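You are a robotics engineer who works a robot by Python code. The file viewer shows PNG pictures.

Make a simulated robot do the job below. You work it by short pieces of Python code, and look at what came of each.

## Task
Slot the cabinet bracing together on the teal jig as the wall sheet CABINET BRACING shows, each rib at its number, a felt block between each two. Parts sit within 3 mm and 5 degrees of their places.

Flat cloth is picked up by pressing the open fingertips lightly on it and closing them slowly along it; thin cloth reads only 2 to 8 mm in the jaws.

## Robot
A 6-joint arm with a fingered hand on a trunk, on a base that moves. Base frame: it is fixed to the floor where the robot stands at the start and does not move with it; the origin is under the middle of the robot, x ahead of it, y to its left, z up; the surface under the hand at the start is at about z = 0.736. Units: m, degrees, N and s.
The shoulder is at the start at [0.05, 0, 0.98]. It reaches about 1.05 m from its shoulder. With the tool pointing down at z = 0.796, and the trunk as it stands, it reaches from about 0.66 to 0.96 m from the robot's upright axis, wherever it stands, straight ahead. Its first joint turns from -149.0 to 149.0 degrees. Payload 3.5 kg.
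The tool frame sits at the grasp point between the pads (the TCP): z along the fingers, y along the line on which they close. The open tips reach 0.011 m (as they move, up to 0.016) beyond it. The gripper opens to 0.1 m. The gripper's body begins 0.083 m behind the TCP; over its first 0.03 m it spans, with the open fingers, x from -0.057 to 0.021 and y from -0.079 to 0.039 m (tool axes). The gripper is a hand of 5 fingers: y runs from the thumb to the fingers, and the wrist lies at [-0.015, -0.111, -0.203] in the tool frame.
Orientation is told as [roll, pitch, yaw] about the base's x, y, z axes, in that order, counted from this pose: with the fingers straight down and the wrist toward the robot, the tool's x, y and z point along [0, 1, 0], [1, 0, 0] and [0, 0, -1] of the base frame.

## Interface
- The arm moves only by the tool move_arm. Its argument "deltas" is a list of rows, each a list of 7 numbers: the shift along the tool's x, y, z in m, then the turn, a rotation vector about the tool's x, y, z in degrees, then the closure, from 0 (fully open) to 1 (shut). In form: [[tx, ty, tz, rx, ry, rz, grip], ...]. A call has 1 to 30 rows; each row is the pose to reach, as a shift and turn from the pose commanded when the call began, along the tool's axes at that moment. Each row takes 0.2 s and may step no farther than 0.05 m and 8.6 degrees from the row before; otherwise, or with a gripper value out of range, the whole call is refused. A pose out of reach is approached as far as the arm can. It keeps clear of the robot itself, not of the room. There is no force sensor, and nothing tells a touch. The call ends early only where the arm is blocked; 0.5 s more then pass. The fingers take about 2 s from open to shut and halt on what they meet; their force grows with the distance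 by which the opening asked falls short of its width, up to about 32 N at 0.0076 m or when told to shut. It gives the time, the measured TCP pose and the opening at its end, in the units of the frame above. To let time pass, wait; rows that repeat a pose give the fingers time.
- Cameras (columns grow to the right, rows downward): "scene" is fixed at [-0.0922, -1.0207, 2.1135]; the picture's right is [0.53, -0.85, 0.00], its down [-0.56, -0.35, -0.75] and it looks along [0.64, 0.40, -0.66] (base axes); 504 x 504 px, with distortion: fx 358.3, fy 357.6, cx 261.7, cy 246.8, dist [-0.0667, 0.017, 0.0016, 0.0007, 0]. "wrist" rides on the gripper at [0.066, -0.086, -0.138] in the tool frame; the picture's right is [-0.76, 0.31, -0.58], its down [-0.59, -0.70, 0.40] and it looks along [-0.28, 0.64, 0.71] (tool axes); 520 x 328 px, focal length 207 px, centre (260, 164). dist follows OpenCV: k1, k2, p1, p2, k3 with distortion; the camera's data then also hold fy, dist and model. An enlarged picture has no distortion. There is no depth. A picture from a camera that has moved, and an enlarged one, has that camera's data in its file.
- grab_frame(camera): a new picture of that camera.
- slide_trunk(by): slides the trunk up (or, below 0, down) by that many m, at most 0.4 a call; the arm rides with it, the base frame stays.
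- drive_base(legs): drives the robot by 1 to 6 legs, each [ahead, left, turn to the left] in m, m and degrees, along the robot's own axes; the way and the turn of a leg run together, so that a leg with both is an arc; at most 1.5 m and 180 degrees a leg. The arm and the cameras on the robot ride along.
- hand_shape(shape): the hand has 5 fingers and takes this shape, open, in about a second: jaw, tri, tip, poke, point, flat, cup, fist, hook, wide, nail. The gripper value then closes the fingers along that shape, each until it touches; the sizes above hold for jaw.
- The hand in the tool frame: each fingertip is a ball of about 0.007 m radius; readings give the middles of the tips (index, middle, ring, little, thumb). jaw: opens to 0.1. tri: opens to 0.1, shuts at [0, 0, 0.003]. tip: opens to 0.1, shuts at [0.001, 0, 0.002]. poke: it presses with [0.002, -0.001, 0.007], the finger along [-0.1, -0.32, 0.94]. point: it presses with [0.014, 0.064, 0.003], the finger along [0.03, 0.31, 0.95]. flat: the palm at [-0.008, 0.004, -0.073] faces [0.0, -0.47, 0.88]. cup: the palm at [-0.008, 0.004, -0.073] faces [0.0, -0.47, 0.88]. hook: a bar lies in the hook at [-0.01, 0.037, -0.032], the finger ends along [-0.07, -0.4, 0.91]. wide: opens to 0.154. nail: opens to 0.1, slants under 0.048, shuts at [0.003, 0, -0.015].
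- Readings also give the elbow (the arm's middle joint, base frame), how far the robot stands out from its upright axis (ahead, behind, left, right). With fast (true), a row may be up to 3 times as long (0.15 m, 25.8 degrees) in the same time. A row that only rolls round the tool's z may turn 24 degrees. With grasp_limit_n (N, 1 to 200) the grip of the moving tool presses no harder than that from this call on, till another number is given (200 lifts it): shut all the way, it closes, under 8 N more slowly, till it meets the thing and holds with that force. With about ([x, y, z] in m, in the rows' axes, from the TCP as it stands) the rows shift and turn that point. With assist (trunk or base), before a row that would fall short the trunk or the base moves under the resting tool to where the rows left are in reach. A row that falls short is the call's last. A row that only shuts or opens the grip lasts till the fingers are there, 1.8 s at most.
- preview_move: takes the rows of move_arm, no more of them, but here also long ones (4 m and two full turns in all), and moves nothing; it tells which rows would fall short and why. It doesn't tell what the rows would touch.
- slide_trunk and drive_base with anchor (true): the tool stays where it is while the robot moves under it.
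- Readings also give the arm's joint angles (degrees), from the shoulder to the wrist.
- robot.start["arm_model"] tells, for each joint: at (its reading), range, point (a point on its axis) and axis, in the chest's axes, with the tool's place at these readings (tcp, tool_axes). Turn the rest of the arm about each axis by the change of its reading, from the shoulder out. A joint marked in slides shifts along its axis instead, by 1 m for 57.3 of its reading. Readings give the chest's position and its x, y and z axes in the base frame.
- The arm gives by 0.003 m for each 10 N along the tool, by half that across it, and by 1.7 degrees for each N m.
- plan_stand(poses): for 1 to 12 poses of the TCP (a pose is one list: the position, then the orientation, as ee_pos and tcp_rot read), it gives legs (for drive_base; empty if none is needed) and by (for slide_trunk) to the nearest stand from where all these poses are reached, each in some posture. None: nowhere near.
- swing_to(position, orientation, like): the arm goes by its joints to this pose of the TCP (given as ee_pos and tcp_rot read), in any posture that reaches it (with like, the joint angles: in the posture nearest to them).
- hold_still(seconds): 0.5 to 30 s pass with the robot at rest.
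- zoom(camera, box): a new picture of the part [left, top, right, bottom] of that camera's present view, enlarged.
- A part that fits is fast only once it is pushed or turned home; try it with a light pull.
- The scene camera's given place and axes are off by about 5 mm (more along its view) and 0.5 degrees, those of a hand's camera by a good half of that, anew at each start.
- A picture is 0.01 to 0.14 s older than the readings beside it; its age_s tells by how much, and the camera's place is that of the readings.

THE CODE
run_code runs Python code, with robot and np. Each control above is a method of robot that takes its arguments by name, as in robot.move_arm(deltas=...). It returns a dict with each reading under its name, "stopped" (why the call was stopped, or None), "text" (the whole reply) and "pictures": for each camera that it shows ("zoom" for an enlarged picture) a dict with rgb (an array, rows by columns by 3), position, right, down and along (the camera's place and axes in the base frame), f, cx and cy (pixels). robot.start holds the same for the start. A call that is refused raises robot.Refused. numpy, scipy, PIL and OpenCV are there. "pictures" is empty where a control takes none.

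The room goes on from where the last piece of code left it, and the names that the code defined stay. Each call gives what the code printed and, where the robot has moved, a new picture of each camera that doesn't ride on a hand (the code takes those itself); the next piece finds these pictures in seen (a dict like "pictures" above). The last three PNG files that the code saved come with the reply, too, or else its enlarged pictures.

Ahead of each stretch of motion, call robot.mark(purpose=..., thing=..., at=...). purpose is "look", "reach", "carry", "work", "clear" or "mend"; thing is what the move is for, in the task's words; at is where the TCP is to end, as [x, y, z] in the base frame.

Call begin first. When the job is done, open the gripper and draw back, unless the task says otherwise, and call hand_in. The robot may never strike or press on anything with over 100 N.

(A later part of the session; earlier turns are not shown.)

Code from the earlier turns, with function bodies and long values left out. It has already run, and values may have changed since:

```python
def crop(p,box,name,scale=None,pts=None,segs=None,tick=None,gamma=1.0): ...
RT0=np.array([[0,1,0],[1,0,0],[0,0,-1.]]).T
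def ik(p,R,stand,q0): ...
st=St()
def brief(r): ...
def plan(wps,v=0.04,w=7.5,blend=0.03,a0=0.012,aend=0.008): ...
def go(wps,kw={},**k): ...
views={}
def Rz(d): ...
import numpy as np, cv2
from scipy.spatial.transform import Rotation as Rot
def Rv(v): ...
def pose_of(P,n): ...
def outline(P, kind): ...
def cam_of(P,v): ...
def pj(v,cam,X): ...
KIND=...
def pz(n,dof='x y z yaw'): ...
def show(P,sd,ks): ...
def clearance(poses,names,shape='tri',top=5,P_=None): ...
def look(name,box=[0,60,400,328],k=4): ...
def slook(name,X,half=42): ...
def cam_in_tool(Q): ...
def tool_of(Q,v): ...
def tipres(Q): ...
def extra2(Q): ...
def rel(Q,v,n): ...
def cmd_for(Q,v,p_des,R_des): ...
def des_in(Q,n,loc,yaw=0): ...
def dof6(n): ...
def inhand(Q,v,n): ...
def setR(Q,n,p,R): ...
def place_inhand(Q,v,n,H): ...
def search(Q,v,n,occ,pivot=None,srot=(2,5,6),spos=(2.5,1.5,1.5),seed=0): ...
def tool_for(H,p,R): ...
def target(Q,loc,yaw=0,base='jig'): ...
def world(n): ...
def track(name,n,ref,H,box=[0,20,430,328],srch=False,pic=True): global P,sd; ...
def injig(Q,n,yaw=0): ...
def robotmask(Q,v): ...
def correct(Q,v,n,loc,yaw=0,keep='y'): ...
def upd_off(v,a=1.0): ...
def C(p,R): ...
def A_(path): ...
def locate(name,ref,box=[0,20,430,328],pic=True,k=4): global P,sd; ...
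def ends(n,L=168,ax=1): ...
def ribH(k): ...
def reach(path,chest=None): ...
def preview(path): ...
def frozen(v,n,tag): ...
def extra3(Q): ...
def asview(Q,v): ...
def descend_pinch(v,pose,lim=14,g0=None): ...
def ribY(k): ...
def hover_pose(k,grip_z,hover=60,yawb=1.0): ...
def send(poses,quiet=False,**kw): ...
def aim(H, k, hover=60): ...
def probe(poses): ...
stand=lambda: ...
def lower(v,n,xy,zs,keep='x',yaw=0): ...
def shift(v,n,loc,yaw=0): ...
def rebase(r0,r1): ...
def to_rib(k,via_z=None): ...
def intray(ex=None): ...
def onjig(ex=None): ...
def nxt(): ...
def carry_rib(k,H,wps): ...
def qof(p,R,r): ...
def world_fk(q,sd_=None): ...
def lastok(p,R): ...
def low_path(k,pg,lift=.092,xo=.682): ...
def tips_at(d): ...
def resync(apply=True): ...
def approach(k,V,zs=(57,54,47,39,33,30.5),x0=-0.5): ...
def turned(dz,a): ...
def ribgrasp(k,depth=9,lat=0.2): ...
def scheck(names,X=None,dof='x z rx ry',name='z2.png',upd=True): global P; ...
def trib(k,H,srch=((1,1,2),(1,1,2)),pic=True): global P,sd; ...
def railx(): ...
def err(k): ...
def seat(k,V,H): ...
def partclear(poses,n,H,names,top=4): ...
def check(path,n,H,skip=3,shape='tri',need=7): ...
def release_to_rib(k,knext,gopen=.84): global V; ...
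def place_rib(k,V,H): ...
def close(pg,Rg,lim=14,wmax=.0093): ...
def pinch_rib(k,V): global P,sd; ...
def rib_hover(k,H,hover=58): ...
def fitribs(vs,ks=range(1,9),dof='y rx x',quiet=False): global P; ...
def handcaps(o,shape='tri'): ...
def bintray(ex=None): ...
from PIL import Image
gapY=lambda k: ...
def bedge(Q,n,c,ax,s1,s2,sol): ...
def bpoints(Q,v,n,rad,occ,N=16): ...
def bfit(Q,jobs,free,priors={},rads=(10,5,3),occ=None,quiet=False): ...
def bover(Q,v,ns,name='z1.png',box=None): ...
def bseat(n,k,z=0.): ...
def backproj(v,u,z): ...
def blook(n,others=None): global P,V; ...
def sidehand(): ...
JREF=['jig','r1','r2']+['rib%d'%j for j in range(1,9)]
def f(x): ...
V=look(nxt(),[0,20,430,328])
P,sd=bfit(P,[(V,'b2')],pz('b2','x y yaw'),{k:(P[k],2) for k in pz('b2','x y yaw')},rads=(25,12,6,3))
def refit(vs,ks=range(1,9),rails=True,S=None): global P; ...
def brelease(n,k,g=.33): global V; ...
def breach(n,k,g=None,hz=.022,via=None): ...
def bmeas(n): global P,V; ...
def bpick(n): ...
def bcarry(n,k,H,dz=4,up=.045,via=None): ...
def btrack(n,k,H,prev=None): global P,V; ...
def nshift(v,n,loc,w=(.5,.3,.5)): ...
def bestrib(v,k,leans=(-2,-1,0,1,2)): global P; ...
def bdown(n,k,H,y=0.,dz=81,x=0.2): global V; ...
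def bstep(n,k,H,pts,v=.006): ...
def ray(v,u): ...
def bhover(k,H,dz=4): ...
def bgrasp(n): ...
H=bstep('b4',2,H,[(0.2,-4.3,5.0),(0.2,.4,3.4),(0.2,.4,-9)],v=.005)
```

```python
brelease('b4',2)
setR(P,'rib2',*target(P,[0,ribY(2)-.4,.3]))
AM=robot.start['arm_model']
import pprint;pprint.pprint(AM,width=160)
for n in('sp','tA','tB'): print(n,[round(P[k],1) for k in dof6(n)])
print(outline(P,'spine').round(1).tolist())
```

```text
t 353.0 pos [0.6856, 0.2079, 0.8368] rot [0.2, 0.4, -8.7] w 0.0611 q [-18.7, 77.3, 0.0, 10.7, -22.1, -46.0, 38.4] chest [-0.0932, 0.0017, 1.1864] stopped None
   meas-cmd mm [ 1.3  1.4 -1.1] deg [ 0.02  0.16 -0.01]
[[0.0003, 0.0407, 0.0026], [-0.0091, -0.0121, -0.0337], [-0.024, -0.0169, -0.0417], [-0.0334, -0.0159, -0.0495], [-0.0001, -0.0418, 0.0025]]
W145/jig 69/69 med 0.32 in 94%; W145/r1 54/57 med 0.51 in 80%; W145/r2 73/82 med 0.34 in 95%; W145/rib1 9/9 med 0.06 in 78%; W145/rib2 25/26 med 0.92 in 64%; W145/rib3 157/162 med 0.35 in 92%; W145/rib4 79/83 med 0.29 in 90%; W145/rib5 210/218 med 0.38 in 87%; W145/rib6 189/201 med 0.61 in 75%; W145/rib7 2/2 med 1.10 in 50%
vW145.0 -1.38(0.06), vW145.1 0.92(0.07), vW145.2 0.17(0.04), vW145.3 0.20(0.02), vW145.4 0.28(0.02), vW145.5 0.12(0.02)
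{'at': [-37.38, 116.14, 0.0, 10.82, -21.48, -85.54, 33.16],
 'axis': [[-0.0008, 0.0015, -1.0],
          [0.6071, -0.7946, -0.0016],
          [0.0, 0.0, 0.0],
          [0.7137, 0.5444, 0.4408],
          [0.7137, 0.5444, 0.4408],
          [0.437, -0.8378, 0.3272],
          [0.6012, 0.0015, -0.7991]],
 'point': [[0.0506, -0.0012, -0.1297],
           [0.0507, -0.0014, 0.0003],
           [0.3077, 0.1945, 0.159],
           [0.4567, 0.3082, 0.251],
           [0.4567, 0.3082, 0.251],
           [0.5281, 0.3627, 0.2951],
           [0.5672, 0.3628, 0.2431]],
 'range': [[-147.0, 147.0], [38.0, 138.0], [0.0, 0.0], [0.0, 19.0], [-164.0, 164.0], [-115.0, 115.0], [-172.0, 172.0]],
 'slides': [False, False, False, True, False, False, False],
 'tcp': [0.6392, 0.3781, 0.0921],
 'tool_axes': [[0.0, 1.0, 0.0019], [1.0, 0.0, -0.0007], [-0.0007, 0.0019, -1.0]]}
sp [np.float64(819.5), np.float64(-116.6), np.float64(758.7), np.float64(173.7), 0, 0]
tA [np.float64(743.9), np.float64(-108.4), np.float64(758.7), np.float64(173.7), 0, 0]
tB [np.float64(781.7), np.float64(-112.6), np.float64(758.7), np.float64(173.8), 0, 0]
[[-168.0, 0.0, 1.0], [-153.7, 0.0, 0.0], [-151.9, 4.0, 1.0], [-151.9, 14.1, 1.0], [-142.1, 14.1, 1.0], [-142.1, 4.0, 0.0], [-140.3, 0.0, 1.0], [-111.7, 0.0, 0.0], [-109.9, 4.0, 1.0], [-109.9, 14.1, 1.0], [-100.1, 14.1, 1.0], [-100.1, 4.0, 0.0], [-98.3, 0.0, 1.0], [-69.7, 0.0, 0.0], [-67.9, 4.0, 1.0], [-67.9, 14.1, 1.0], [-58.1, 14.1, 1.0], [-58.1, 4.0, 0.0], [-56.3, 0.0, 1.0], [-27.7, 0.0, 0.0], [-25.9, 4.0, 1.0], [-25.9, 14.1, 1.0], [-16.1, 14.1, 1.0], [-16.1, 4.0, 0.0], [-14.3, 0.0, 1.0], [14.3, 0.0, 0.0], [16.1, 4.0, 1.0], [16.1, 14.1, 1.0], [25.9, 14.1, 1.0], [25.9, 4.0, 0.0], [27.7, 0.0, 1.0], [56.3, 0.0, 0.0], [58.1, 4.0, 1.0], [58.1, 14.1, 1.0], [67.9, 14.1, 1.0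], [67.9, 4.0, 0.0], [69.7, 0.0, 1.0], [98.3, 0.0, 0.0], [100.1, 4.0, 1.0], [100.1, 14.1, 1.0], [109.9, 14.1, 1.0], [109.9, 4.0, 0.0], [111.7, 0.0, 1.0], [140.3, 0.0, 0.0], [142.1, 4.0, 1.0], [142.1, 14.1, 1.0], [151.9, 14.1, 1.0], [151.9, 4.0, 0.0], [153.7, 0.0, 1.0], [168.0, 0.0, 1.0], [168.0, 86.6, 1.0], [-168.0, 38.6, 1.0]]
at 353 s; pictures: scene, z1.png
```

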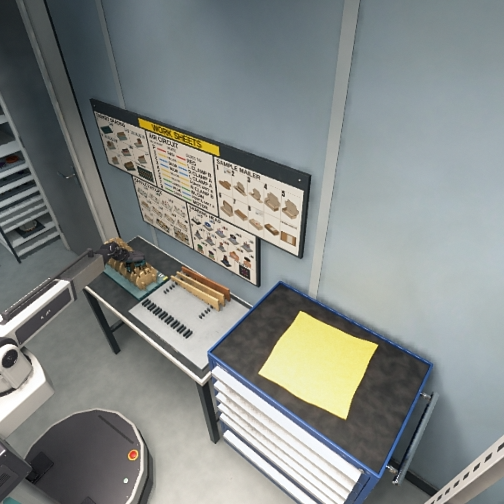

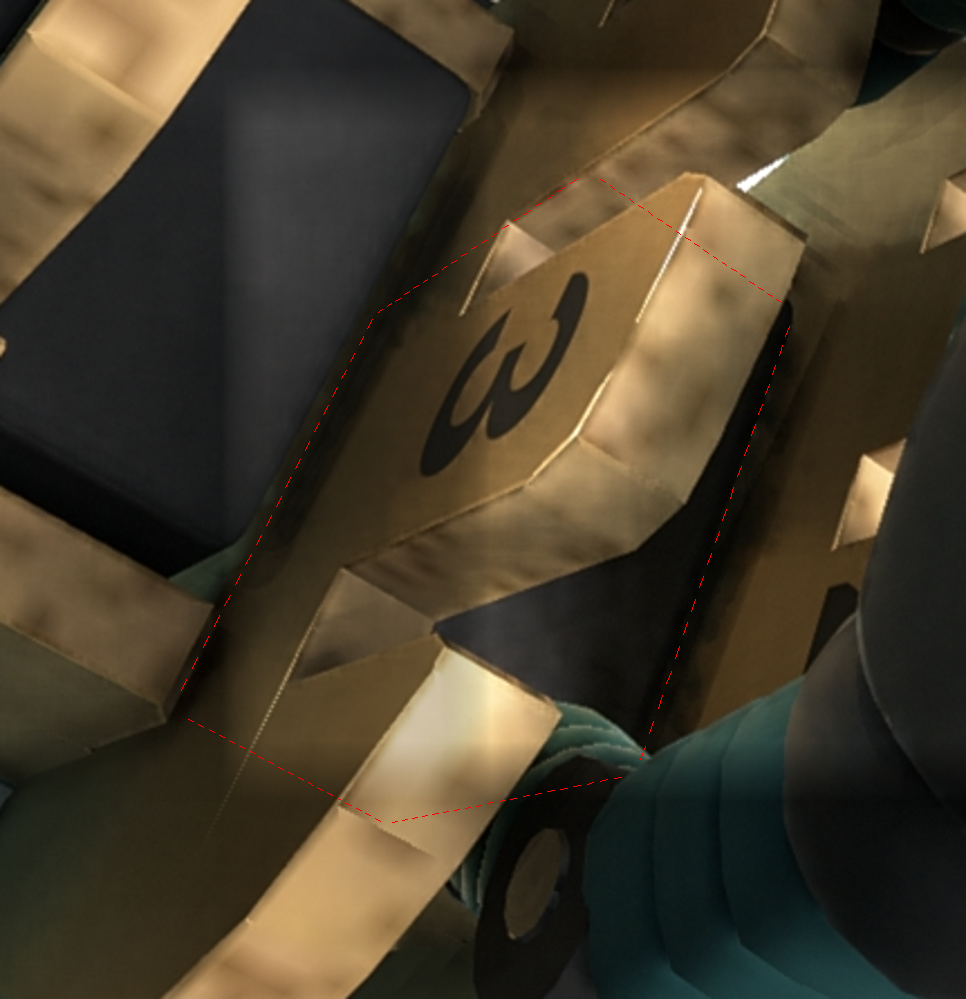

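```python
def topz(n,Y):
    k='spine' if n=='sp' else 'top';return P[k+'H0']+(P[k+'H1']-P[k+'H0'])*(Y+168)/336
def lgrasp(n,Y=42,d=5.,x=-.2): return des_in(P,n,[x,Y,topz(n,Y)-d],180)
def Hnom(n,Y=42,d=5.):
    p,R=lgrasp(n,Y,d);q,Rq=pose_of(P,n);return R.T@(q-p),R.T@Rq
def geo(p,R,sd_):
    x,y,h,z=sd_;sh=np.array([x,y,z])+Rz(h)@[.0507,-.0014,0];d=p+R@[-.015,-.111,-.203]-sh;L=np.linalg.norm(d);return L,np.degrees(np.arccos(d@(R@[0,.6,.8])/L))
q0=np.array([0,80,0,10,0,-45,0.])
def report(sd_,cases):
    out=[]
    for n,X,Y,zh in cases:
        H_=Hnom(n,Y);pg,Rg=lgrasp(n,Y)
        a=geo(pg,Rg,sd_);b=geo(pg+[0,0,.03],Rg,sd_);c=geo(*tool_for(H_,*target(P,[X,0,zh])),sd_);d=geo(*tool_for(H_,*target(P,[X,0,57])),sd_)
        out.append('%s X%+d: pick %.3f/%.3f hover %.3f %.1f seat %.3f %.1f'%(n,X,a[0],b[0],c[0],c[1],d[0],d[1]))
    print(sd_,*out,sep='\n   ')
cases=[('sp',0,42,147),('tA',-34,42,142),('tB',34,42,142),('tB',34,0,142)]
for sd_ in[(.125,-.14,0,1.213),(.14,-.14,0,1.213),(.15,-.15,0,1.213),(.165,-.14,0,1.213)]: report(sd_,cases)
H_=Hnom('sp');p,R=tool_for(H_,*target(P,[0,0,147]));q=ik(p,R,(.14,-.14,0,1.213),[-38,88,0,17,-60,-110,-125]);print(q.round(1),geo(p,R,(.14,-.14,0,1.213)))
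S=slook('S'+nxt()[1:],np.array([.35,-.2,.35]),85);crop(S,[0,0,S['rgb'].shape[1],S['rgb'].shape[0]],'z2.png',segs=[],gamma=.7)
```

```text
(0.125, -0.14, 0, 1.213)
   sp X+0: pick 0.560/0.551 hover 0.791 113.0 seat 0.800 107.2
   tA X-34: pick 0.493/0.481 hover 0.767 111.3 seat 0.778 105.7
   tB X+34: pick 0.528/0.517 hover 0.816 113.0 seat 0.826 107.7
   tB X+34: pick 0.534/0.524 hover 0.789 113.5 seat 0.800 107.9
(0.14, -0.14, 0, 1.213)
   sp X+0: pick 0.546/0.537 hover 0.779 112.7 seat 0.788 106.8
   tA X-34: pick 0.479/0.467 hover 0.756 110.9 seat 0.766 105.2
   tB X+34: pick 0.514/0.503 hover 0.804 112.7 seat 0.814 107.3
   tB X+34: pick 0.521/0.510 hover 0.776 113.2 seat 0.787 107.5
(0.15, -0.15, 0, 1.213)
   sp X+0: pick 0.536/0.527 hover 0.777 112.2 seat 0.787 106.3
   tA X-34: pick 0.470/0.458 hover 0.754 110.4 seat 0.765 104.7
   tB X+34: pick 0.504/0.493 hover 0.802 112.2 seat 0.812 106.9
   tB X+34: pick 0.512/0.501 hover 0.774 112.7 seat 0.785 107.1
(0.165, -0.14, 0, 1.213)
   sp X+0: pick 0.523/0.513 hover 0.759 112.1 seat 0.769 106.1
   tA X-34: pick 0.456/0.444 hover 0.737 110.2 seat 0.747 104.4
   tB X+34: pick 0.491/0.479 hover 0.784 112.1 seat 0.794 106.6
   tB X+34: pick 0.498/0.486 hover 0.756 112.6 seat 0.767 106.9
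[ -37.4   87.1    0.    17.1   27.2 -112.7 -130.4] (np.float64(0.7787228993039407), np.float64(112.66418404341577))
at 353 s; pictures: z2.png
```

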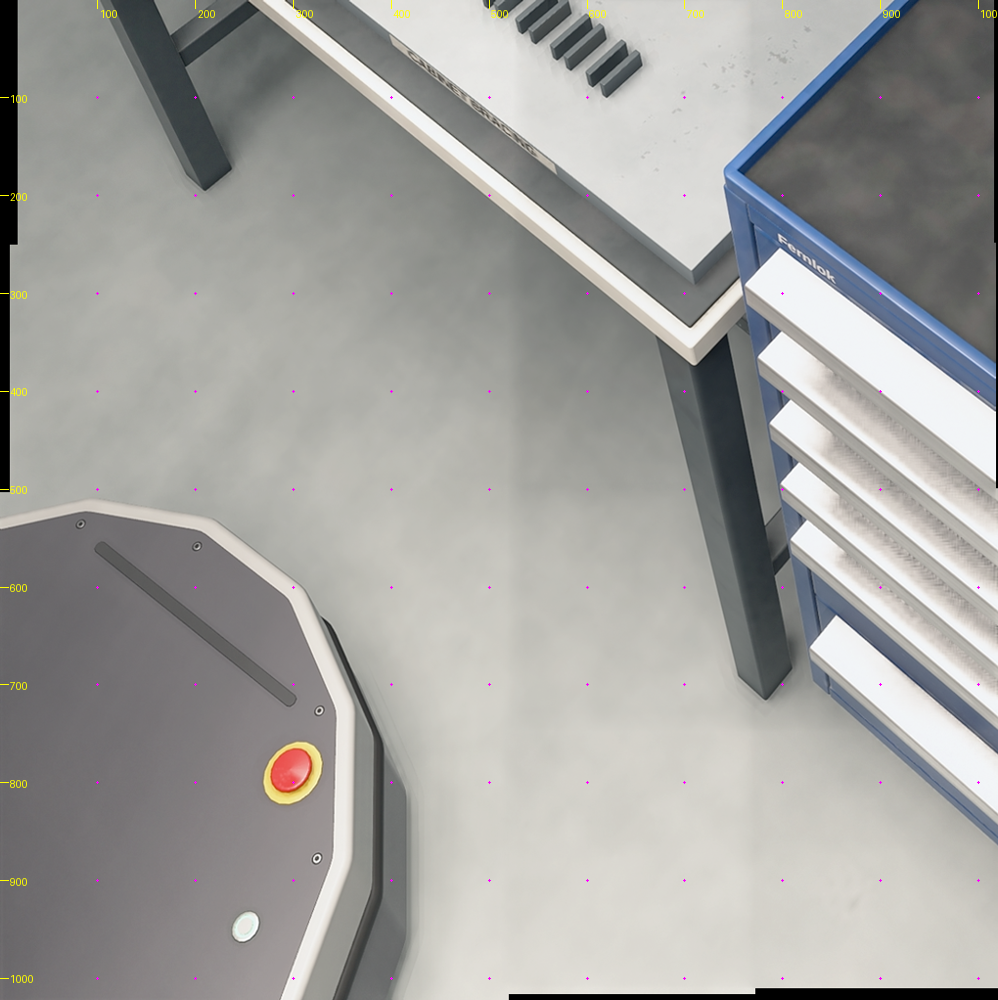

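```python
B1=np.array([.12,-.14])
for nme,u,z in[('leg',(782,698),0),('leg left',(753,675),0),('far leg',(210,190),0),('table corner',(710,348),.736),('cab foot',(832,690),.1),('cab foot',(832,690),.0),('drawer',(762,287),.88)]:
    X=backproj(S,u,z);print(nme,X.round(3),'dist',np.linalg.norm(X[:2]-B1).round(3))
st1=(.12,-.14,0,1.213)
def bound(q): # margin to the camera/forearm zone
    if q[5]>-88 or q[6]>-40: return 99
    return np.interp(-q[5],[88,90,95,100,105,110,114],[-86,-88,-95,-100,-104,-108,-112])-q[6]
def qpath(path,sd_,q=None,every=1):
    q=np.array(st.r['joint angles'] if q is None else q,float);out=[]
    for i,(p,R,g) in enumerate(path):
        q=ik(p,R,sd_,q);out.append(q)
        if i%every==0 or i==len(path)-1: print(i,p.round(3),'yaw %.0f'%Rot.from_matrix(R@RT0.T).as_euler('xyz',degrees=True)[2],q.round(1),'zone %.0f'%bound(q))
    return np.array(out)
class Tmp:
    def __init__(s,p,R,g): s.v=(p,R,g)
    def __enter__(s): s.o=(st.p,st.R,st.g);st.p,st.R,st.g=s.v
    def __exit__(s,*a): st.p,st.R,st.g=s.o
def lcarry(n,X,H,p0,R0,zh,lift=.105,pa=None):
    ph,Rh=tool_for(H,*target(P,[X,0,zh]));yaw=lambda a:Rz(a)@R0
    pa=np.array([.775,-.06]) if pa is None else pa
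    Rm=lambda a:Rz(-a)@Rh
    return plan([(p0+[0,0,lift],None,None),(np.r_[pa,max(p0[2]+lift+.015,ph[2]-.03)],yaw(40),None),(np.r_[.73,.13,ph[2]+.008],Rm(70),None),(ph+[0,-.02,.010],Rm(14),None),(ph+[0,0,.008],Rh,None),(ph,Rh,None)],v=.04,w=8,blend=.03,aend=.006)
H_=Hnom('sp');pg,Rg=lgrasp('sp')
with Tmp(pg,Rg,1.): path=lcarry('sp',0,H_,pg,Rg,148)
Qs=qpath(path,st1,[0,75,0,3,0,-40,0],2)
partclear(path[1:],'sp',H_,list(KIND))
```

```text
leg [ 0.426 -0.391  0.   ] dist 0.396
leg left [ 0.427 -0.354  0.   ] dist 0.375
far leg [0.519 0.519 0.   ] dist 0.77
table corner [ 0.404 -0.424  0.736] dist 0.401
cab foot [ 0.431 -0.456  0.1  ] dist 0.443
cab foot [ 0.457 -0.428  0.   ] dist 0.443
drawer [ 0.403 -0.488  0.88 ] dist 0.449
0 [ 0.815 -0.158  0.834] yaw -6 [  2.2  71.7   0.    4.6  -4.5 -34.8   6.9] zone 99
2 [ 0.815 -0.158  0.9  ] yaw -6 [  2.1  78.3   0.    3.7  -3.9 -41.4   6.2] zone 99
4 [ 0.805 -0.133  0.931] yaw 4 [  1.6  81.5   0.    2.9   4.6 -44.6  -7.7] zone 99
6 [ 0.789 -0.095  0.937] yaw 19 [  0.6  82.    0.    2.5  16.1 -47.8 -27.2] zone 99
8 [ 0.774 -0.056  0.943] yaw 35 [ -1.   82.7   0.    2.6  24.7 -53.4 -43.8] zone 99
10 [ 0.764 -0.013  0.951] yaw 51 [ -3.5  83.8   0.    3.4  30.4 -60.4 -57. ] zone 99
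12 [0.754 0.03  0.96 ] yaw 66 [ -6.5  84.8   0.    4.5  34.  -68.  -68.1] zone 99
14 [0.744 0.073 0.968] yaw 82 [-10.1  85.9   0.    5.9  36.  -75.8 -77.8] zone 99
16 [0.733 0.116 0.977] yaw 97 [-14.1  86.9   0.    7.5  36.9 -83.5 -86.6] zone 99
18 [0.724 0.163 0.98 ] yaw 113 [-18.8  87.3   0.    9.5  36.8 -90.4 -95. ] zone 6
20 [0.714 0.214 0.981] yaw 129 [ -24.    87.5    0.    11.7   35.8  -96.8 -103.3] zone 7
22 [0.705 0.264 0.981] yaw 144 [ -29.1   87.7    0.    14.1   33.9 -102.9 -111.9] zone 10
24 [0.697 0.311 0.981] yaw 160 [ -33.9   87.8    0.    16.4   30.9 -108.8 -121.3] zone 14
26 [0.696 0.327 0.98 ] yaw 170 [ -36.1   87.8    0.    17.8   27.8 -112.9 -129.1] zone 18
28 [0.696 0.331 0.972] yaw 173 [ -36.6   87.2    0.    18.    26.9 -113.2 -131.2] zone 20
part clear mm: [('rib8', 5.9), ('rib7', 11.6), ('rib6', 17.6), ('rib5', 23.7)]
at 353 s; pictures: none, as the robot has not moved
```

```python
robot.mark(purpose='clear',thing='felt block',at=[float(st.p[0]),float(st.p[1]),.905])
r=robot.slide_trunk(by=.027);st.r=r;brief(r);resync()
r=go([(np.r_[st.p[:2],.906],None,None)],v=.03)
V=locate(nxt(),JREF,pic=False)
for b,k in(('b1',1),('b4',2),('b5',3),('b6',4),('b0',5)): pass
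bover(P,V,['b1','b4','b5','b6'])
pg,Rg=lgrasp('sp')
robot.mark(purpose='reach',thing='spine',at=[float(x) for x in pg])
r=robot.hand_shape(shape='tri');st.r=r;st.g=0.;print(r['fingertips'])
base=np.array(st.r['robot x, y, heading']);dB=B1-base[:2];print(dB)
pr=np.r_[pg[:2]-dB,.875]
path=plan([(np.r_[target(P,[0,-190,0])[0][:2],.903],Rg,.4),(pr,Rg,.8)],v=.035,blend=.03)
reach(path);clearance(A_(path),list(KIND),'tri')
```

```text
t 353.9 pos [0.6854, 0.2081, 0.8639] rot [0.2, 0.4, -8.7] w 0.0611 q [-18.8, 77.4, 0.0, 10.7, -22.0, -46.1, 38.4] chest [-0.0924, 0.0011, 1.2131] stopped None
resync: dp [ 0.5  0.7 25.6] drot [0.   0.   0.02] len [1.5 1.5 1. ]
t 355.1 pos [0.6849, 0.2075, 0.9069] rot [0.3, 0.4, -8.7] w 0.0611 q [-18.7, 81.1, 0.0, 10.2, -20.7, -49.5, 36.4] chest [-0.0924, 0.0011, 1.2131] stopped None
   meas-cmd mm [0.1 0.3 0.9] deg [ 0.12  0.15 -0.02]
W147/jig 115/116 med 0.19 in 99%; W147/r1 72/72 med 0.93 in 54%; W147/r2 90/94 med 0.40 in 91%; W147/rib1 18/18 med 0.20 in 94%; W147/rib2 87/87 med 0.33 in 86%; W147/rib3 122/126 med 0.25 in 91%; W147/rib4 71/72 med 0.17 in 96%; W147/rib5 160/166 med 0.21 in 96%; W147/rib6 219/233 med 0.30 in 86%; W147/rib7 132/151 med 0.46 in 78%; W147/rib8 3/5 med 1.67 in 0%
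vW147.0 -0.10(0.08), vW147.1 1.27(0.10), vW147.2 -0.38(0.05), vW147.3 0.26(0.02), vW147.4 0.23(0.02), vW147.5 0.09(0.02)
[[0.0075, 0.0555, -0.0005], [-0.0097, 0.0533, 0.0036], [-0.024, -0.0169, -0.0417], [-0.0334, -0.0159, -0.0495], [-0.0004, -0.0569, 0.0022]]
[ 0.2117 -0.1392]
boom 0.550..0.653 (0.480..0.811), wrist bend 39..49 (115)
clear mm: [('rib2', 'thumb', 37.8), ('rib1', 'thumb', 40.4), ('rib3', 'thumb', 40.5), ('rib2', 'index', 40.6), ('rib3', 'index', 41.0)]
at 356 s; pictures: scene, z1.png
```

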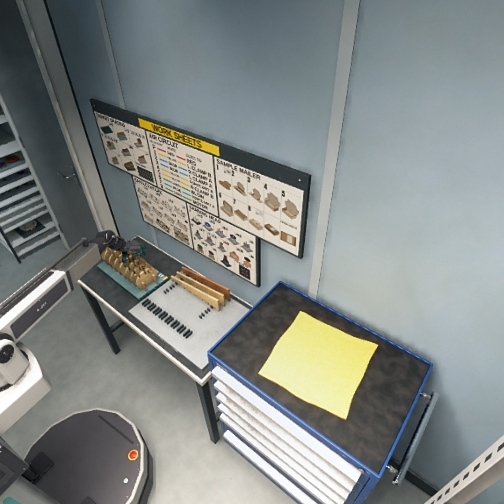

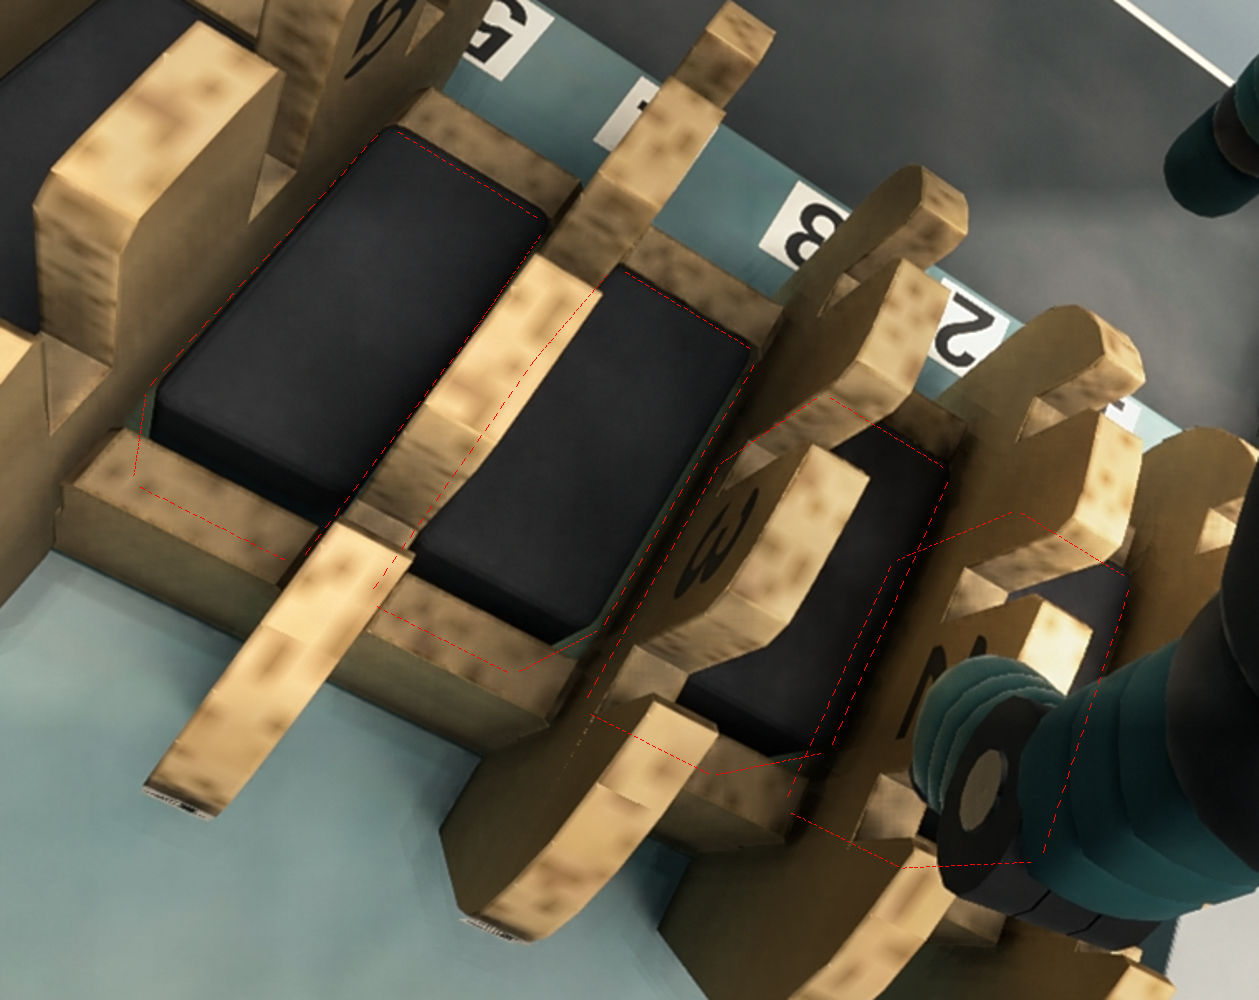

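```python
GAP={'b1':1,'b4':2,'b5':3,'b6':4,'b0':5,'b3':6,'b2':7}
vv={'b1':['W147','W142','W94'],'b4':['W147','W145'],'b5':['W147','W142','W143'],'b6':['W147','W142','W136','W137'],'b0':['W136','W130','W142','W131'],'b3':['W130','W123','W136','W124'],'b2':['W123','W116','W124','W130']}
for b,k in GAP.items():
    fr=pz(b,'x y yaw')
    try:
        Q,sd=bfit(P,[(views[x],b) for x in vv[b]],fr,{q:(P[q],2) for q in fr},rads=(10,6,4),quiet=True)
        pos,e=injig(Q,b);print(b,k,(pos-[0,gapY(k),0]).round(1),e.round(1),[round(sd[q],2) for q in fr]);P=Q
    except Exception as ex: print(b,ex)
bover(P,views['W123'],['b2','b3'],'z1.png');bover(P,views['W142'],['b5','b6','b0'],'z2.png')
```

```text
b1 1 [ 2.2 -2.5  0. ] [ 0.   0.  -0.7] [np.float64(0.22), np.float64(0.64), np.float64(1.66)]
b4 2 [ 1.8 -2.2  0. ] [ 0.  0. -2.] [np.float64(0.07), np.float64(0.06), np.float64(0.3)]
b5 3 [1.4 1.3 0. ] [0.  0.  0.2] [np.float64(0.02), np.float64(0.02), np.float64(0.09)]
b6 4 [1.9 0.  0. ] [0. 0. 1.] [np.float64(0.02), np.float64(0.02), np.float64(0.07)]
b0 5 [1.4 0.3 0. ] [ 0.   0.  -0.8] [np.float64(0.03), np.float64(0.02), np.float64(0.1)]
b3 6 [1.5 0.2 0. ] [ 0.   0.  -2.5] [np.float64(0.02), np.float64(0.02), np.float64(0.08)]
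b2 7 [-2.   0.9  0. ] [0.  0.  0.1] [np.float64(0.03), np.float64(0.02), np.float64(0.09)]
at 356 s; pictures: z1.png, z2.png
```

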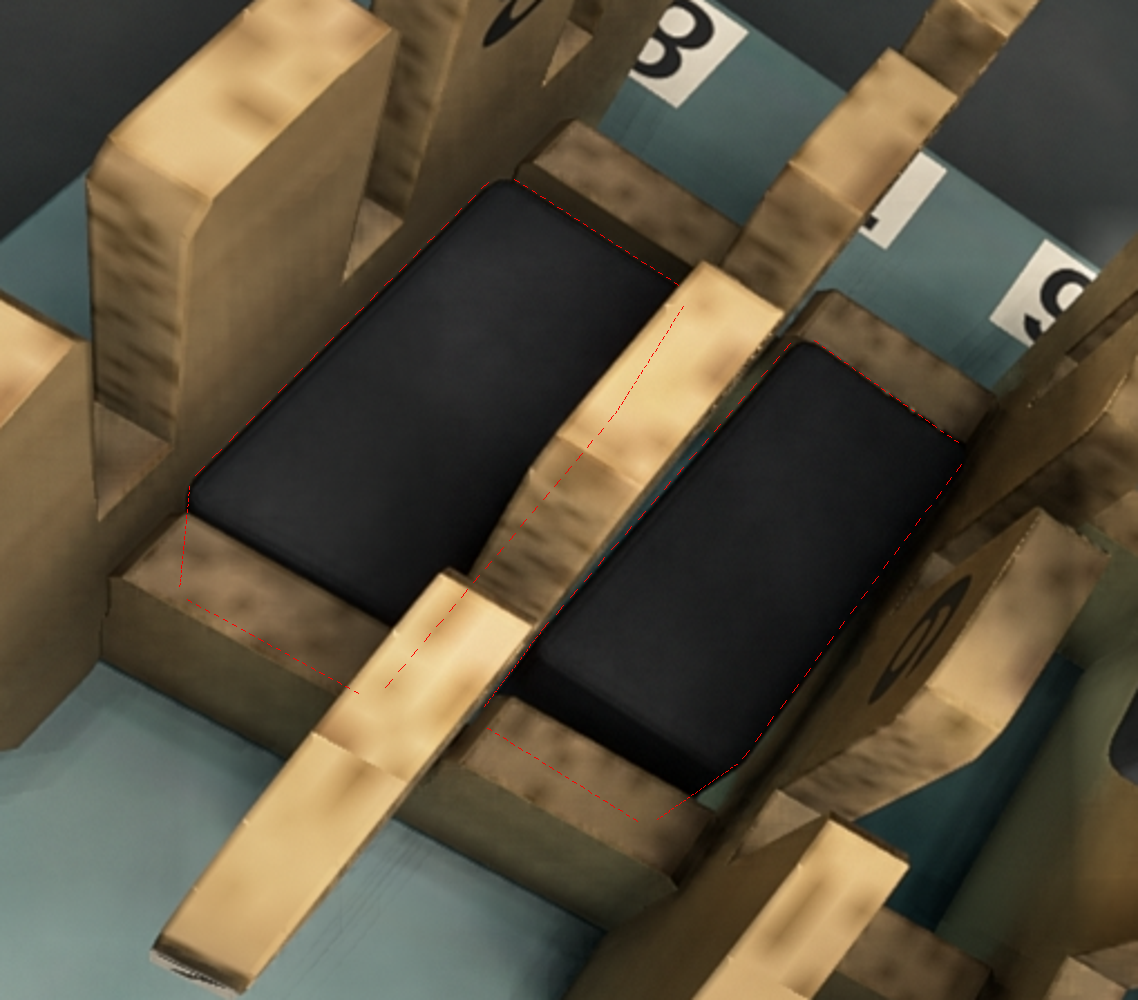

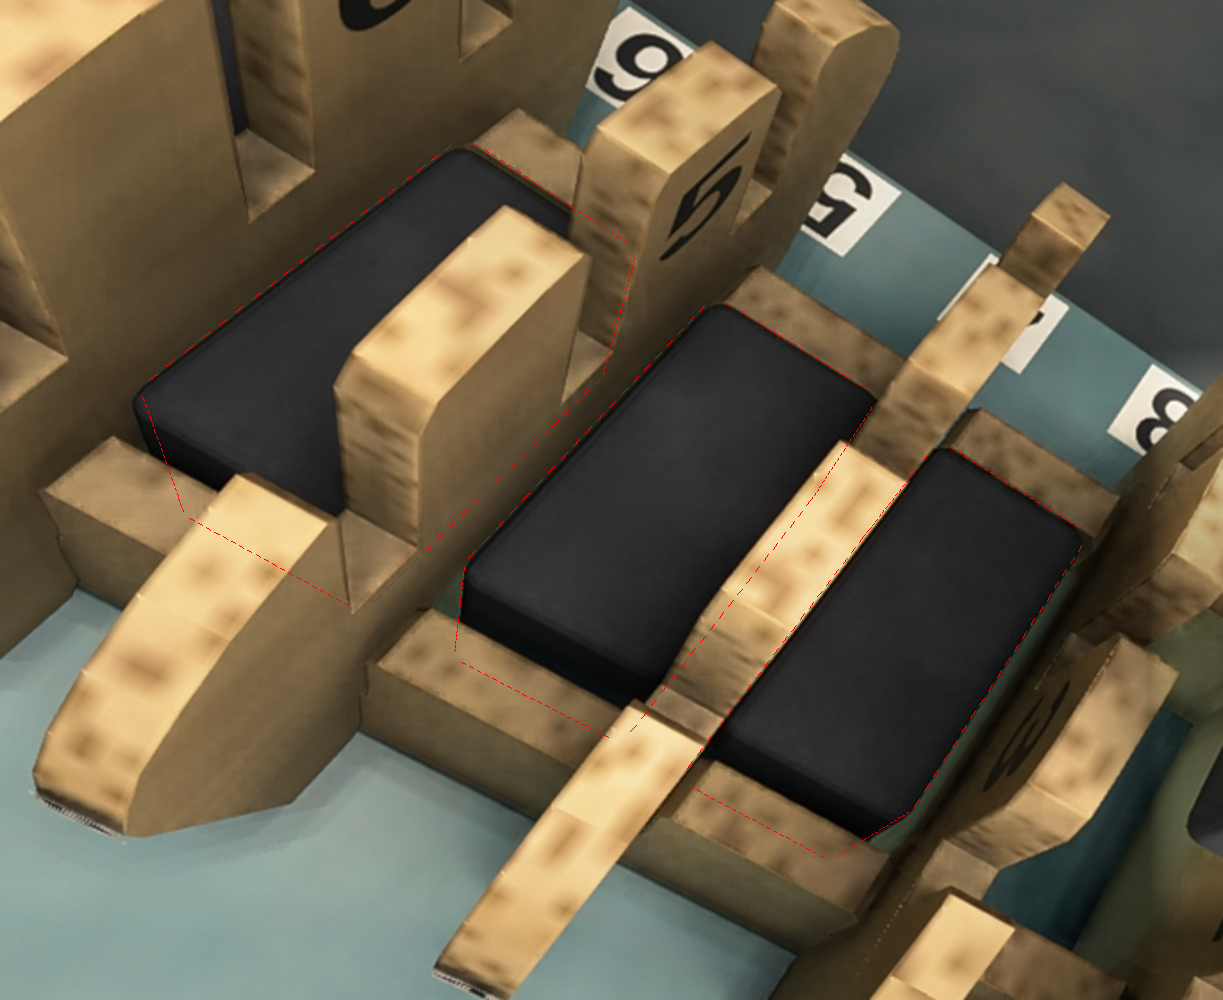

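```python
r=go([(np.r_[target(P,[0,-172,0])[0][:2],.903],Rg,.4)],kw=dict(grasp_limit_n=14),v=.035)
V=locate(nxt(),JREF,pic=False)
refit([V],ks=range(1,7),rails=False)
vv['b1']=[V['name']];vv['b4']=[V['name']];vv['b5']+=[V['name']]
jobs=[(views[x],b) for b in GAP for x in vv[b]];fr=[q for b in GAP for q in pz(b,'x y yaw')]+['bL','bT','bH']
Q,sd=bfit(P,jobs,fr,{q:(P[q],2) for q in fr},rads=(10,6,4));show(Q,sd,['bL','bT','bH'])
for b,k in GAP.items(): pos,e=injig(Q,b);print(b,k,(pos-[0,gapY(k),0]).round(1),e.round(1))
bover(Q,V,['b1','b4','b5'])
```

```text
t 357.5 pos [0.6691, 0.1193, 0.9026] rot [-0.3, -0.1, -6.3] w 0.0622 q [-11.2, 80.1, 0.0, 8.0, -14.9, -45.3, 24.5] chest [-0.0924, 0.0009, 1.2131] stopped None
   meas-cmd mm [-0.1  0.9 -0.4] deg [-0.31 -0.07 -0.03]
W148/jig 137/138 med 0.35 in 96%; W148/r1 63/64 med 0.91 in 59%; W148/r2 93/96 med 0.52 in 91%; W148/rib1 98/100 med 0.30 in 93%; W148/rib2 68/69 med 0.38 in 90%; W148/rib3 139/143 med 0.32 in 95%; W148/rib4 206/211 med 0.43 in 75%; W148/rib5 127/146 med 0.52 in 81%; W148/rib6 14/14 med 0.47 in 71%; W148/rib7 2/2 med 0.77 in 50%
vW148.0 -0.85(0.10), vW148.1 1.25(0.13), vW148.2 -0.83(0.07), vW148.3 0.25(0.02), vW148.4 0.11(0.02), vW148.5 0.12(0.02)
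vW148.0 -1.25(0.28), vW148.1 1.38(0.26), vW148.2 -0.80(0.17), vW148.3 0.27(0.04), vW148.4 0.19(0.06), vW148.5 0.10(0.04)
rib1 [ 0.5 -0.5  0.1] [-0.03 -0.15  0.  ] top [ 0.2 -0.4] sd rx 0.11
rib2 [-0.  -0.6  0.2] [-0.03 -0.04  0.  ] top [-0.1 -0.5] sd rx 0.20
rib3 [-0.1 -0.2  0.1] [ 0.03 -0.11 -0.  ] top [-0.3 -0.3] sd rx 0.09
rib4 [-0.1 -0.1  0.3] [ 0.03 -0.26 -0.  ] top [-0.6 -0.2] sd rx 0.09
rib5 [0.6 0.1 0.2] [ 0.12 -0.54 -0.  ] top [-0.6 -0.1] sd rx 0.16
rib6 [0.7 0.3 0.4] [-0.78  0.05 -0.  ] top [0.8 2.1] sd rx 0.70
bfit n 268 edges [1, 0, 2, 2, 2, 0, 2, 2, 1, 0, 2, 3, 1, 1, 1, 2, 1, 2, 0, 1, 0, 0] med 0.12 in 91%
bL 53.49(1.40), bT 30.33(0.10), bH 53.61(0.22)
b1 1 [ 2.7 -1.5  0. ] [ 0.  0. -1.]
b4 2 [ 1.8 -2.2  0. ] [ 0.  0. -2.]
b5 3 [1.  1.7 0. ] [ 0.   0.  -0.2]
b6 4 [ 2.1 -0.3  0. ] [0.  0.  0.9]
b0 5 [0.4 0.2 0. ] [ 0.   0.  -1.1]
b3 6 [1.6 0.1 0. ] [ 0.   0.  -2.8]
b2 7 [-2.  1.  0.] [0. 0. 0.]
at 357 s; pictures: scene, z1.png
```

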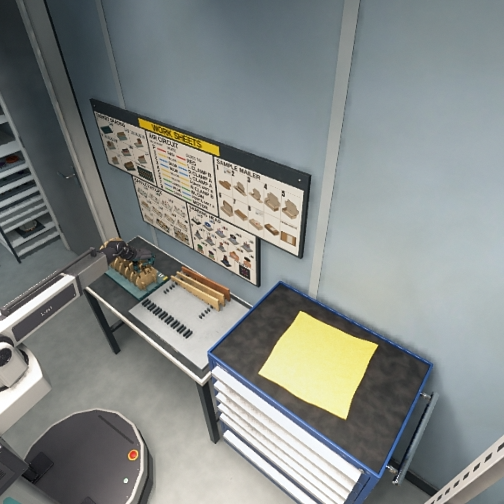

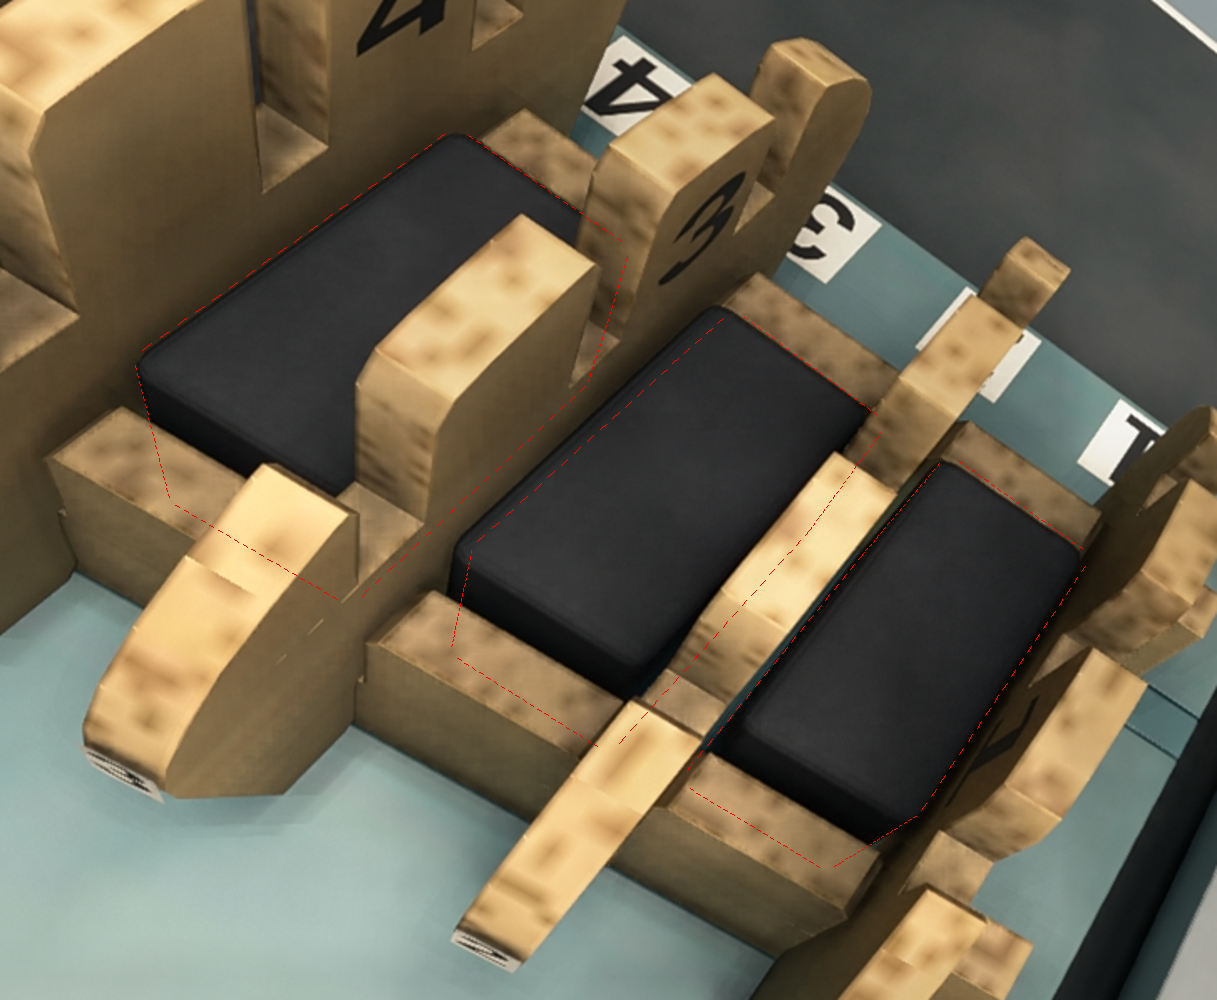

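```python
def woodness(v):
    a=cv2.GaussianBlur(v['rgb'].astype(np.float32),(0,0),1.2);return np.clip(((a[...,0]+a[...,1])/2-a[...,2]+1.5)/(a.mean(2)+12),-.1,.35)*250
for b,k in GAP.items(): setR(P,b,*target(P,[np.clip(injig(P,b)[0][0],-2,1.5),gapY(k),0]))
for x in set(sum(vv.values(),[])): views[x]['gray']=woodness(views[x])
jobs=[(views[x],b) for b in GAP for x in vv[b]];fr=[q for b in GAP for q in pz(b,'x y yaw')]
Q,sd=bfit(P,jobs,fr,{q:(P[q],2) for q in fr},rads=(14,8,4))
for b,k in GAP.items(): pos,e=injig(Q,b);print(b,k,(pos-[0,gapY(k),0]).round(1),e.round(1))
Q2,sd=bfit(Q,jobs,fr+['bL','bT','bH'],{q:(P[q],2) for q in fr+['bL','bT','bH']},rads=(6,4));show(Q2,sd,['bL','bT','bH'])
for b,k in GAP.items(): pos,e=injig(Q2,b);print(b,k,(pos-[0,gapY(k),0]).round(1),e.round(1))
def topview(v,z,Xr,Yr,s=8):
    Xs=np.arange(Xr[1],Xr[0],-1/s);Ys=np.arange(Yr[1],Yr[0],-1/s);G=np.stack(np.broadcast_arrays(Xs[:,None],Ys[None,:],z),-1).reshape(-1,3)/1000
    p,R=pose_of(P,'jig');u=pj(v,cam_of(P,v),G@R.T+p).reshape(len(Xs),len(Ys),2).astype(np.float32)
    im=(255*(cv2.remap(v['rgb'],u[...,0],u[...,1],cv2.INTER_CUBIC)/255.)**.55).astype(np.uint8).copy()
    return im,lambda X,Y:(int(round((Yr[1]-Y)*s)),int(round((Xr[1]-X)*s)))
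im,px=topview(V,53.5,(-45,45),(-160,-10))
for k in(1,2,3): cv2.rectangle(im,px(26.65,gapY(k)+14.75),px(-26.65,gapY(k)-14.75),(255,0,0),1)
Image.fromarray(im).save('z2.png');bover(Q,V,['b1','b4','b5'])
```

```text
bfit n 875 edges [5, 3, 3, 3, 3, 2, 4, 3, 5, 3, 3, 5, 3, 3, 3, 5, 3, 3, 3, 3, 4, 2] med 0.33 in 75%
b1 1 [ 1.4 -1.3  0. ] [0.  0.  0.1]
b4 2 [1.  0.5 0. ] [ 0.   0.  -0.8]
b5 3 [0.7 1.8 0. ] [ 0.   0.  -0.3]
b6 4 [ 1.4 -0.5  0. ] [0.  0.  1.2]
b0 5 [0.1 0.  0. ] [ 0.   0.  -1.3]
b3 6 [ 1. -0.  0.] [ 0.  0. -3.]
b2 7 [-2.3  0.6  0. ] [0.  0.  0.1]
bfit n 885 edges [5, 3, 3, 3, 3, 2, 4, 3, 5, 3, 3, 5, 3, 3, 3, 5, 3, 3, 3, 3, 4, 3] med 0.28 in 80%
bL 52.66(0.04), bT 29.42(0.04), bH 54.81(0.11)
b1 1 [ 1.6 -1.4  0. ] [0.  0.  0.2]
b4 2 [1.1 0.5 0. ] [ 0.   0.  -0.9]
b5 3 [0.8 1.8 0. ] [ 0.   0.  -0.2]
b6 4 [ 1.5 -0.4  0. ] [0.  0.  0.9]
b0 5 [0.3 0.  0. ] [ 0.   0.  -1.4]
b3 6 [ 1.1 -0.   0. ] [ 0.   0.  -3.1]
b2 7 [-2.2  0.6  0. ] [0. 0. 0.]
at 357 s; pictures: z2.png, z1.png
```

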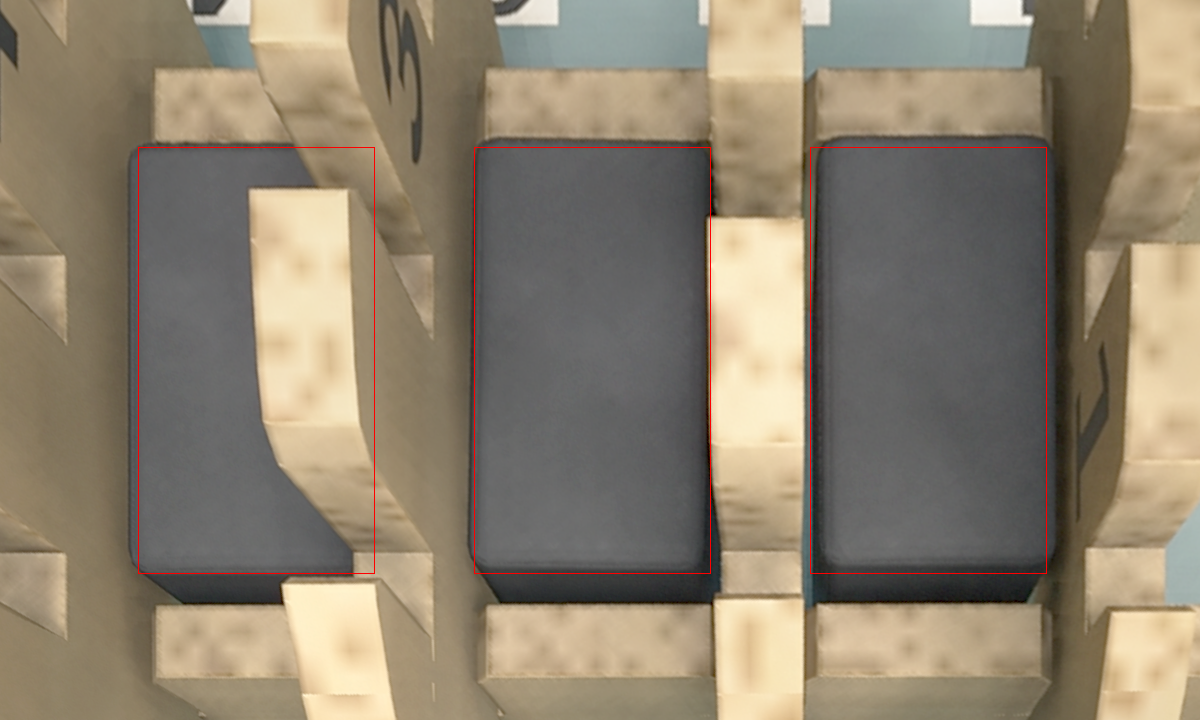

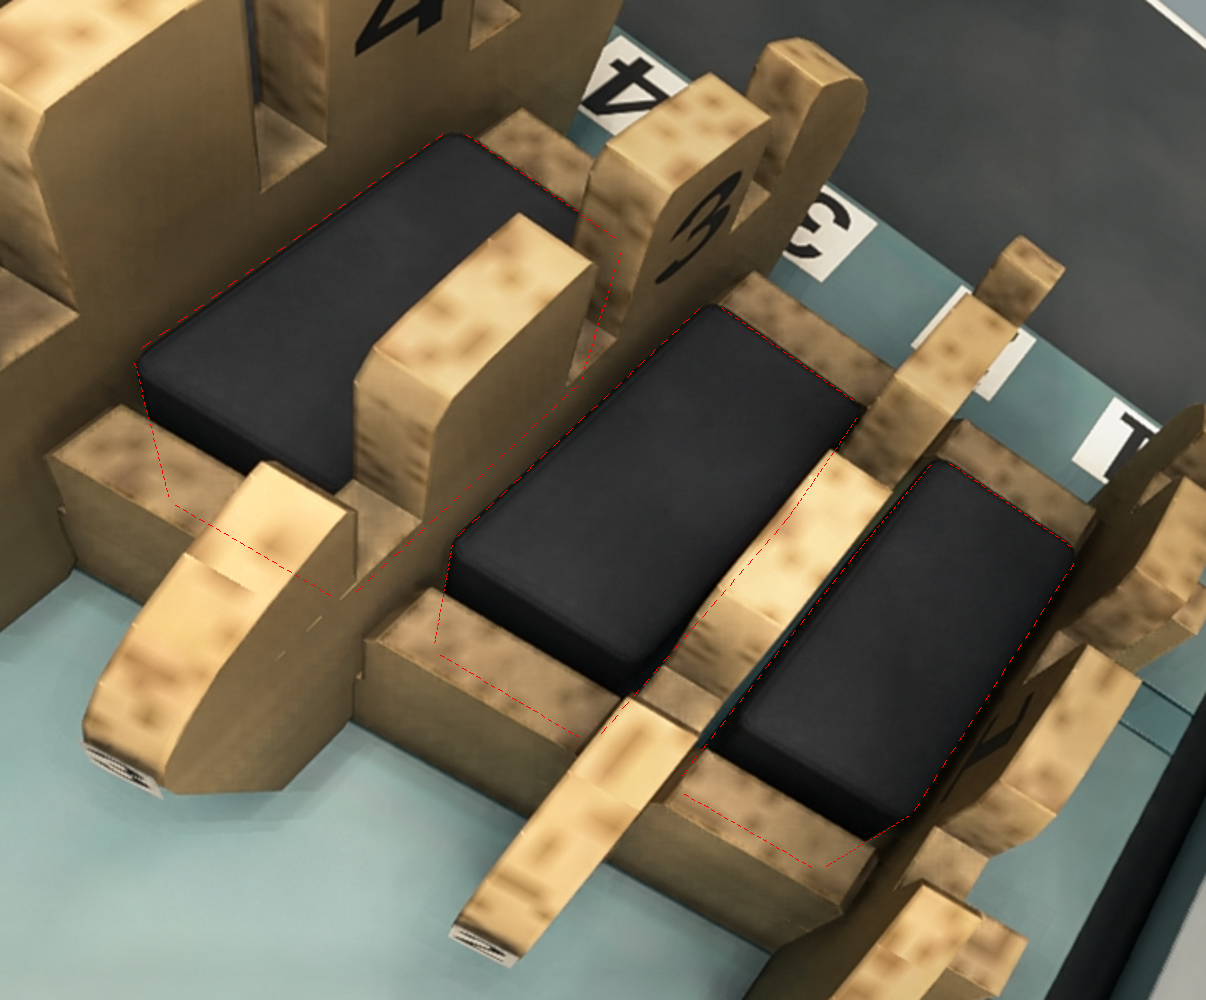

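```python
P=Q
path=plan([(pr,Rg,.8)],v=.03)
reach(path);clearance(A_(path),list(KIND),'tri')
r=send(path)
h=np.radians(st.r['robot x, y, heading'][2]);dB=B1-np.array(st.r['robot x, y, heading'][:2]);leg=[float(dB[0]*np.cos(h)+dB[1]*np.sin(h)),float(-dB[0]*np.sin(h)+dB[1]*np.cos(h)),0.]
print(leg)
r=robot.drive_base(legs=[leg]);st.r=r;brief(r);print(r['robot x, y, heading'],r['stands out']);resync()
V=locate(nxt(),['tA','tB','sp'])
print(rel(P,V,'sp'))
```

```text
boom 0.550..0.613 (0.480..0.811), wrist bend 39..45 (115)
clear mm: [('rib1', 'index', 40.0), ('rib1', 'thumb', 46.4), ('rib1', 'middle', 49.8), ('rib1', 'thumb1', 64.5), ('rib2', 'index', 66.0)]
t 359.5 pos [0.6041, -0.0197, 0.8767] rot [-0.3, -0.2, -6.3] w 0.0215 q [2.2, 75.9, 0.0, 4.0, -4.1, -38.9, 6.2] chest [-0.0924, 0.0014, 1.2119] stopped None
   meas-cmd mm [ 0.7 -0.5  1.7] deg [-0.32 -0.17 -0.03]
[0.21194262727107607, -0.138830301971269, 0.0]
t 361.6 pos [0.8126, -0.1576, 0.8767] rot [0.0, 0.0, -6.3] w 0.0192 q [2.3, 75.9, 0.0, 4.0, -3.6, -39.0, 6.0] chest [0.1162, -0.139, 1.2127] stopped None
[0.117, -0.1363, -0.3] [0.748, 0.337, 0.317, 0.318]
resync: dp [ 209.4 -137.6    1.2] drot [ 0.05 -0.01  0.02] len [1.5 1.5 1. ]
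W149/tA 168/168 med 0.17 in 92%; W149/tB 241/256 med 0.27 in 93%; W149/sp 207/210 med 0.10 in 95%
vW149.0 0.76(0.21), vW149.1 1.06(0.16), vW149.2 0.79(0.11), vW149.3 -0.02(0.03), vW149.4 0.01(0.04), vW149.5 0.02(0.03)
(array([  1.208 ,  41.1414, 117.9518]), array([ -0.041 ,  -0.1447, 179.9803]))
at 362 s; pictures: scene, z1.png
```

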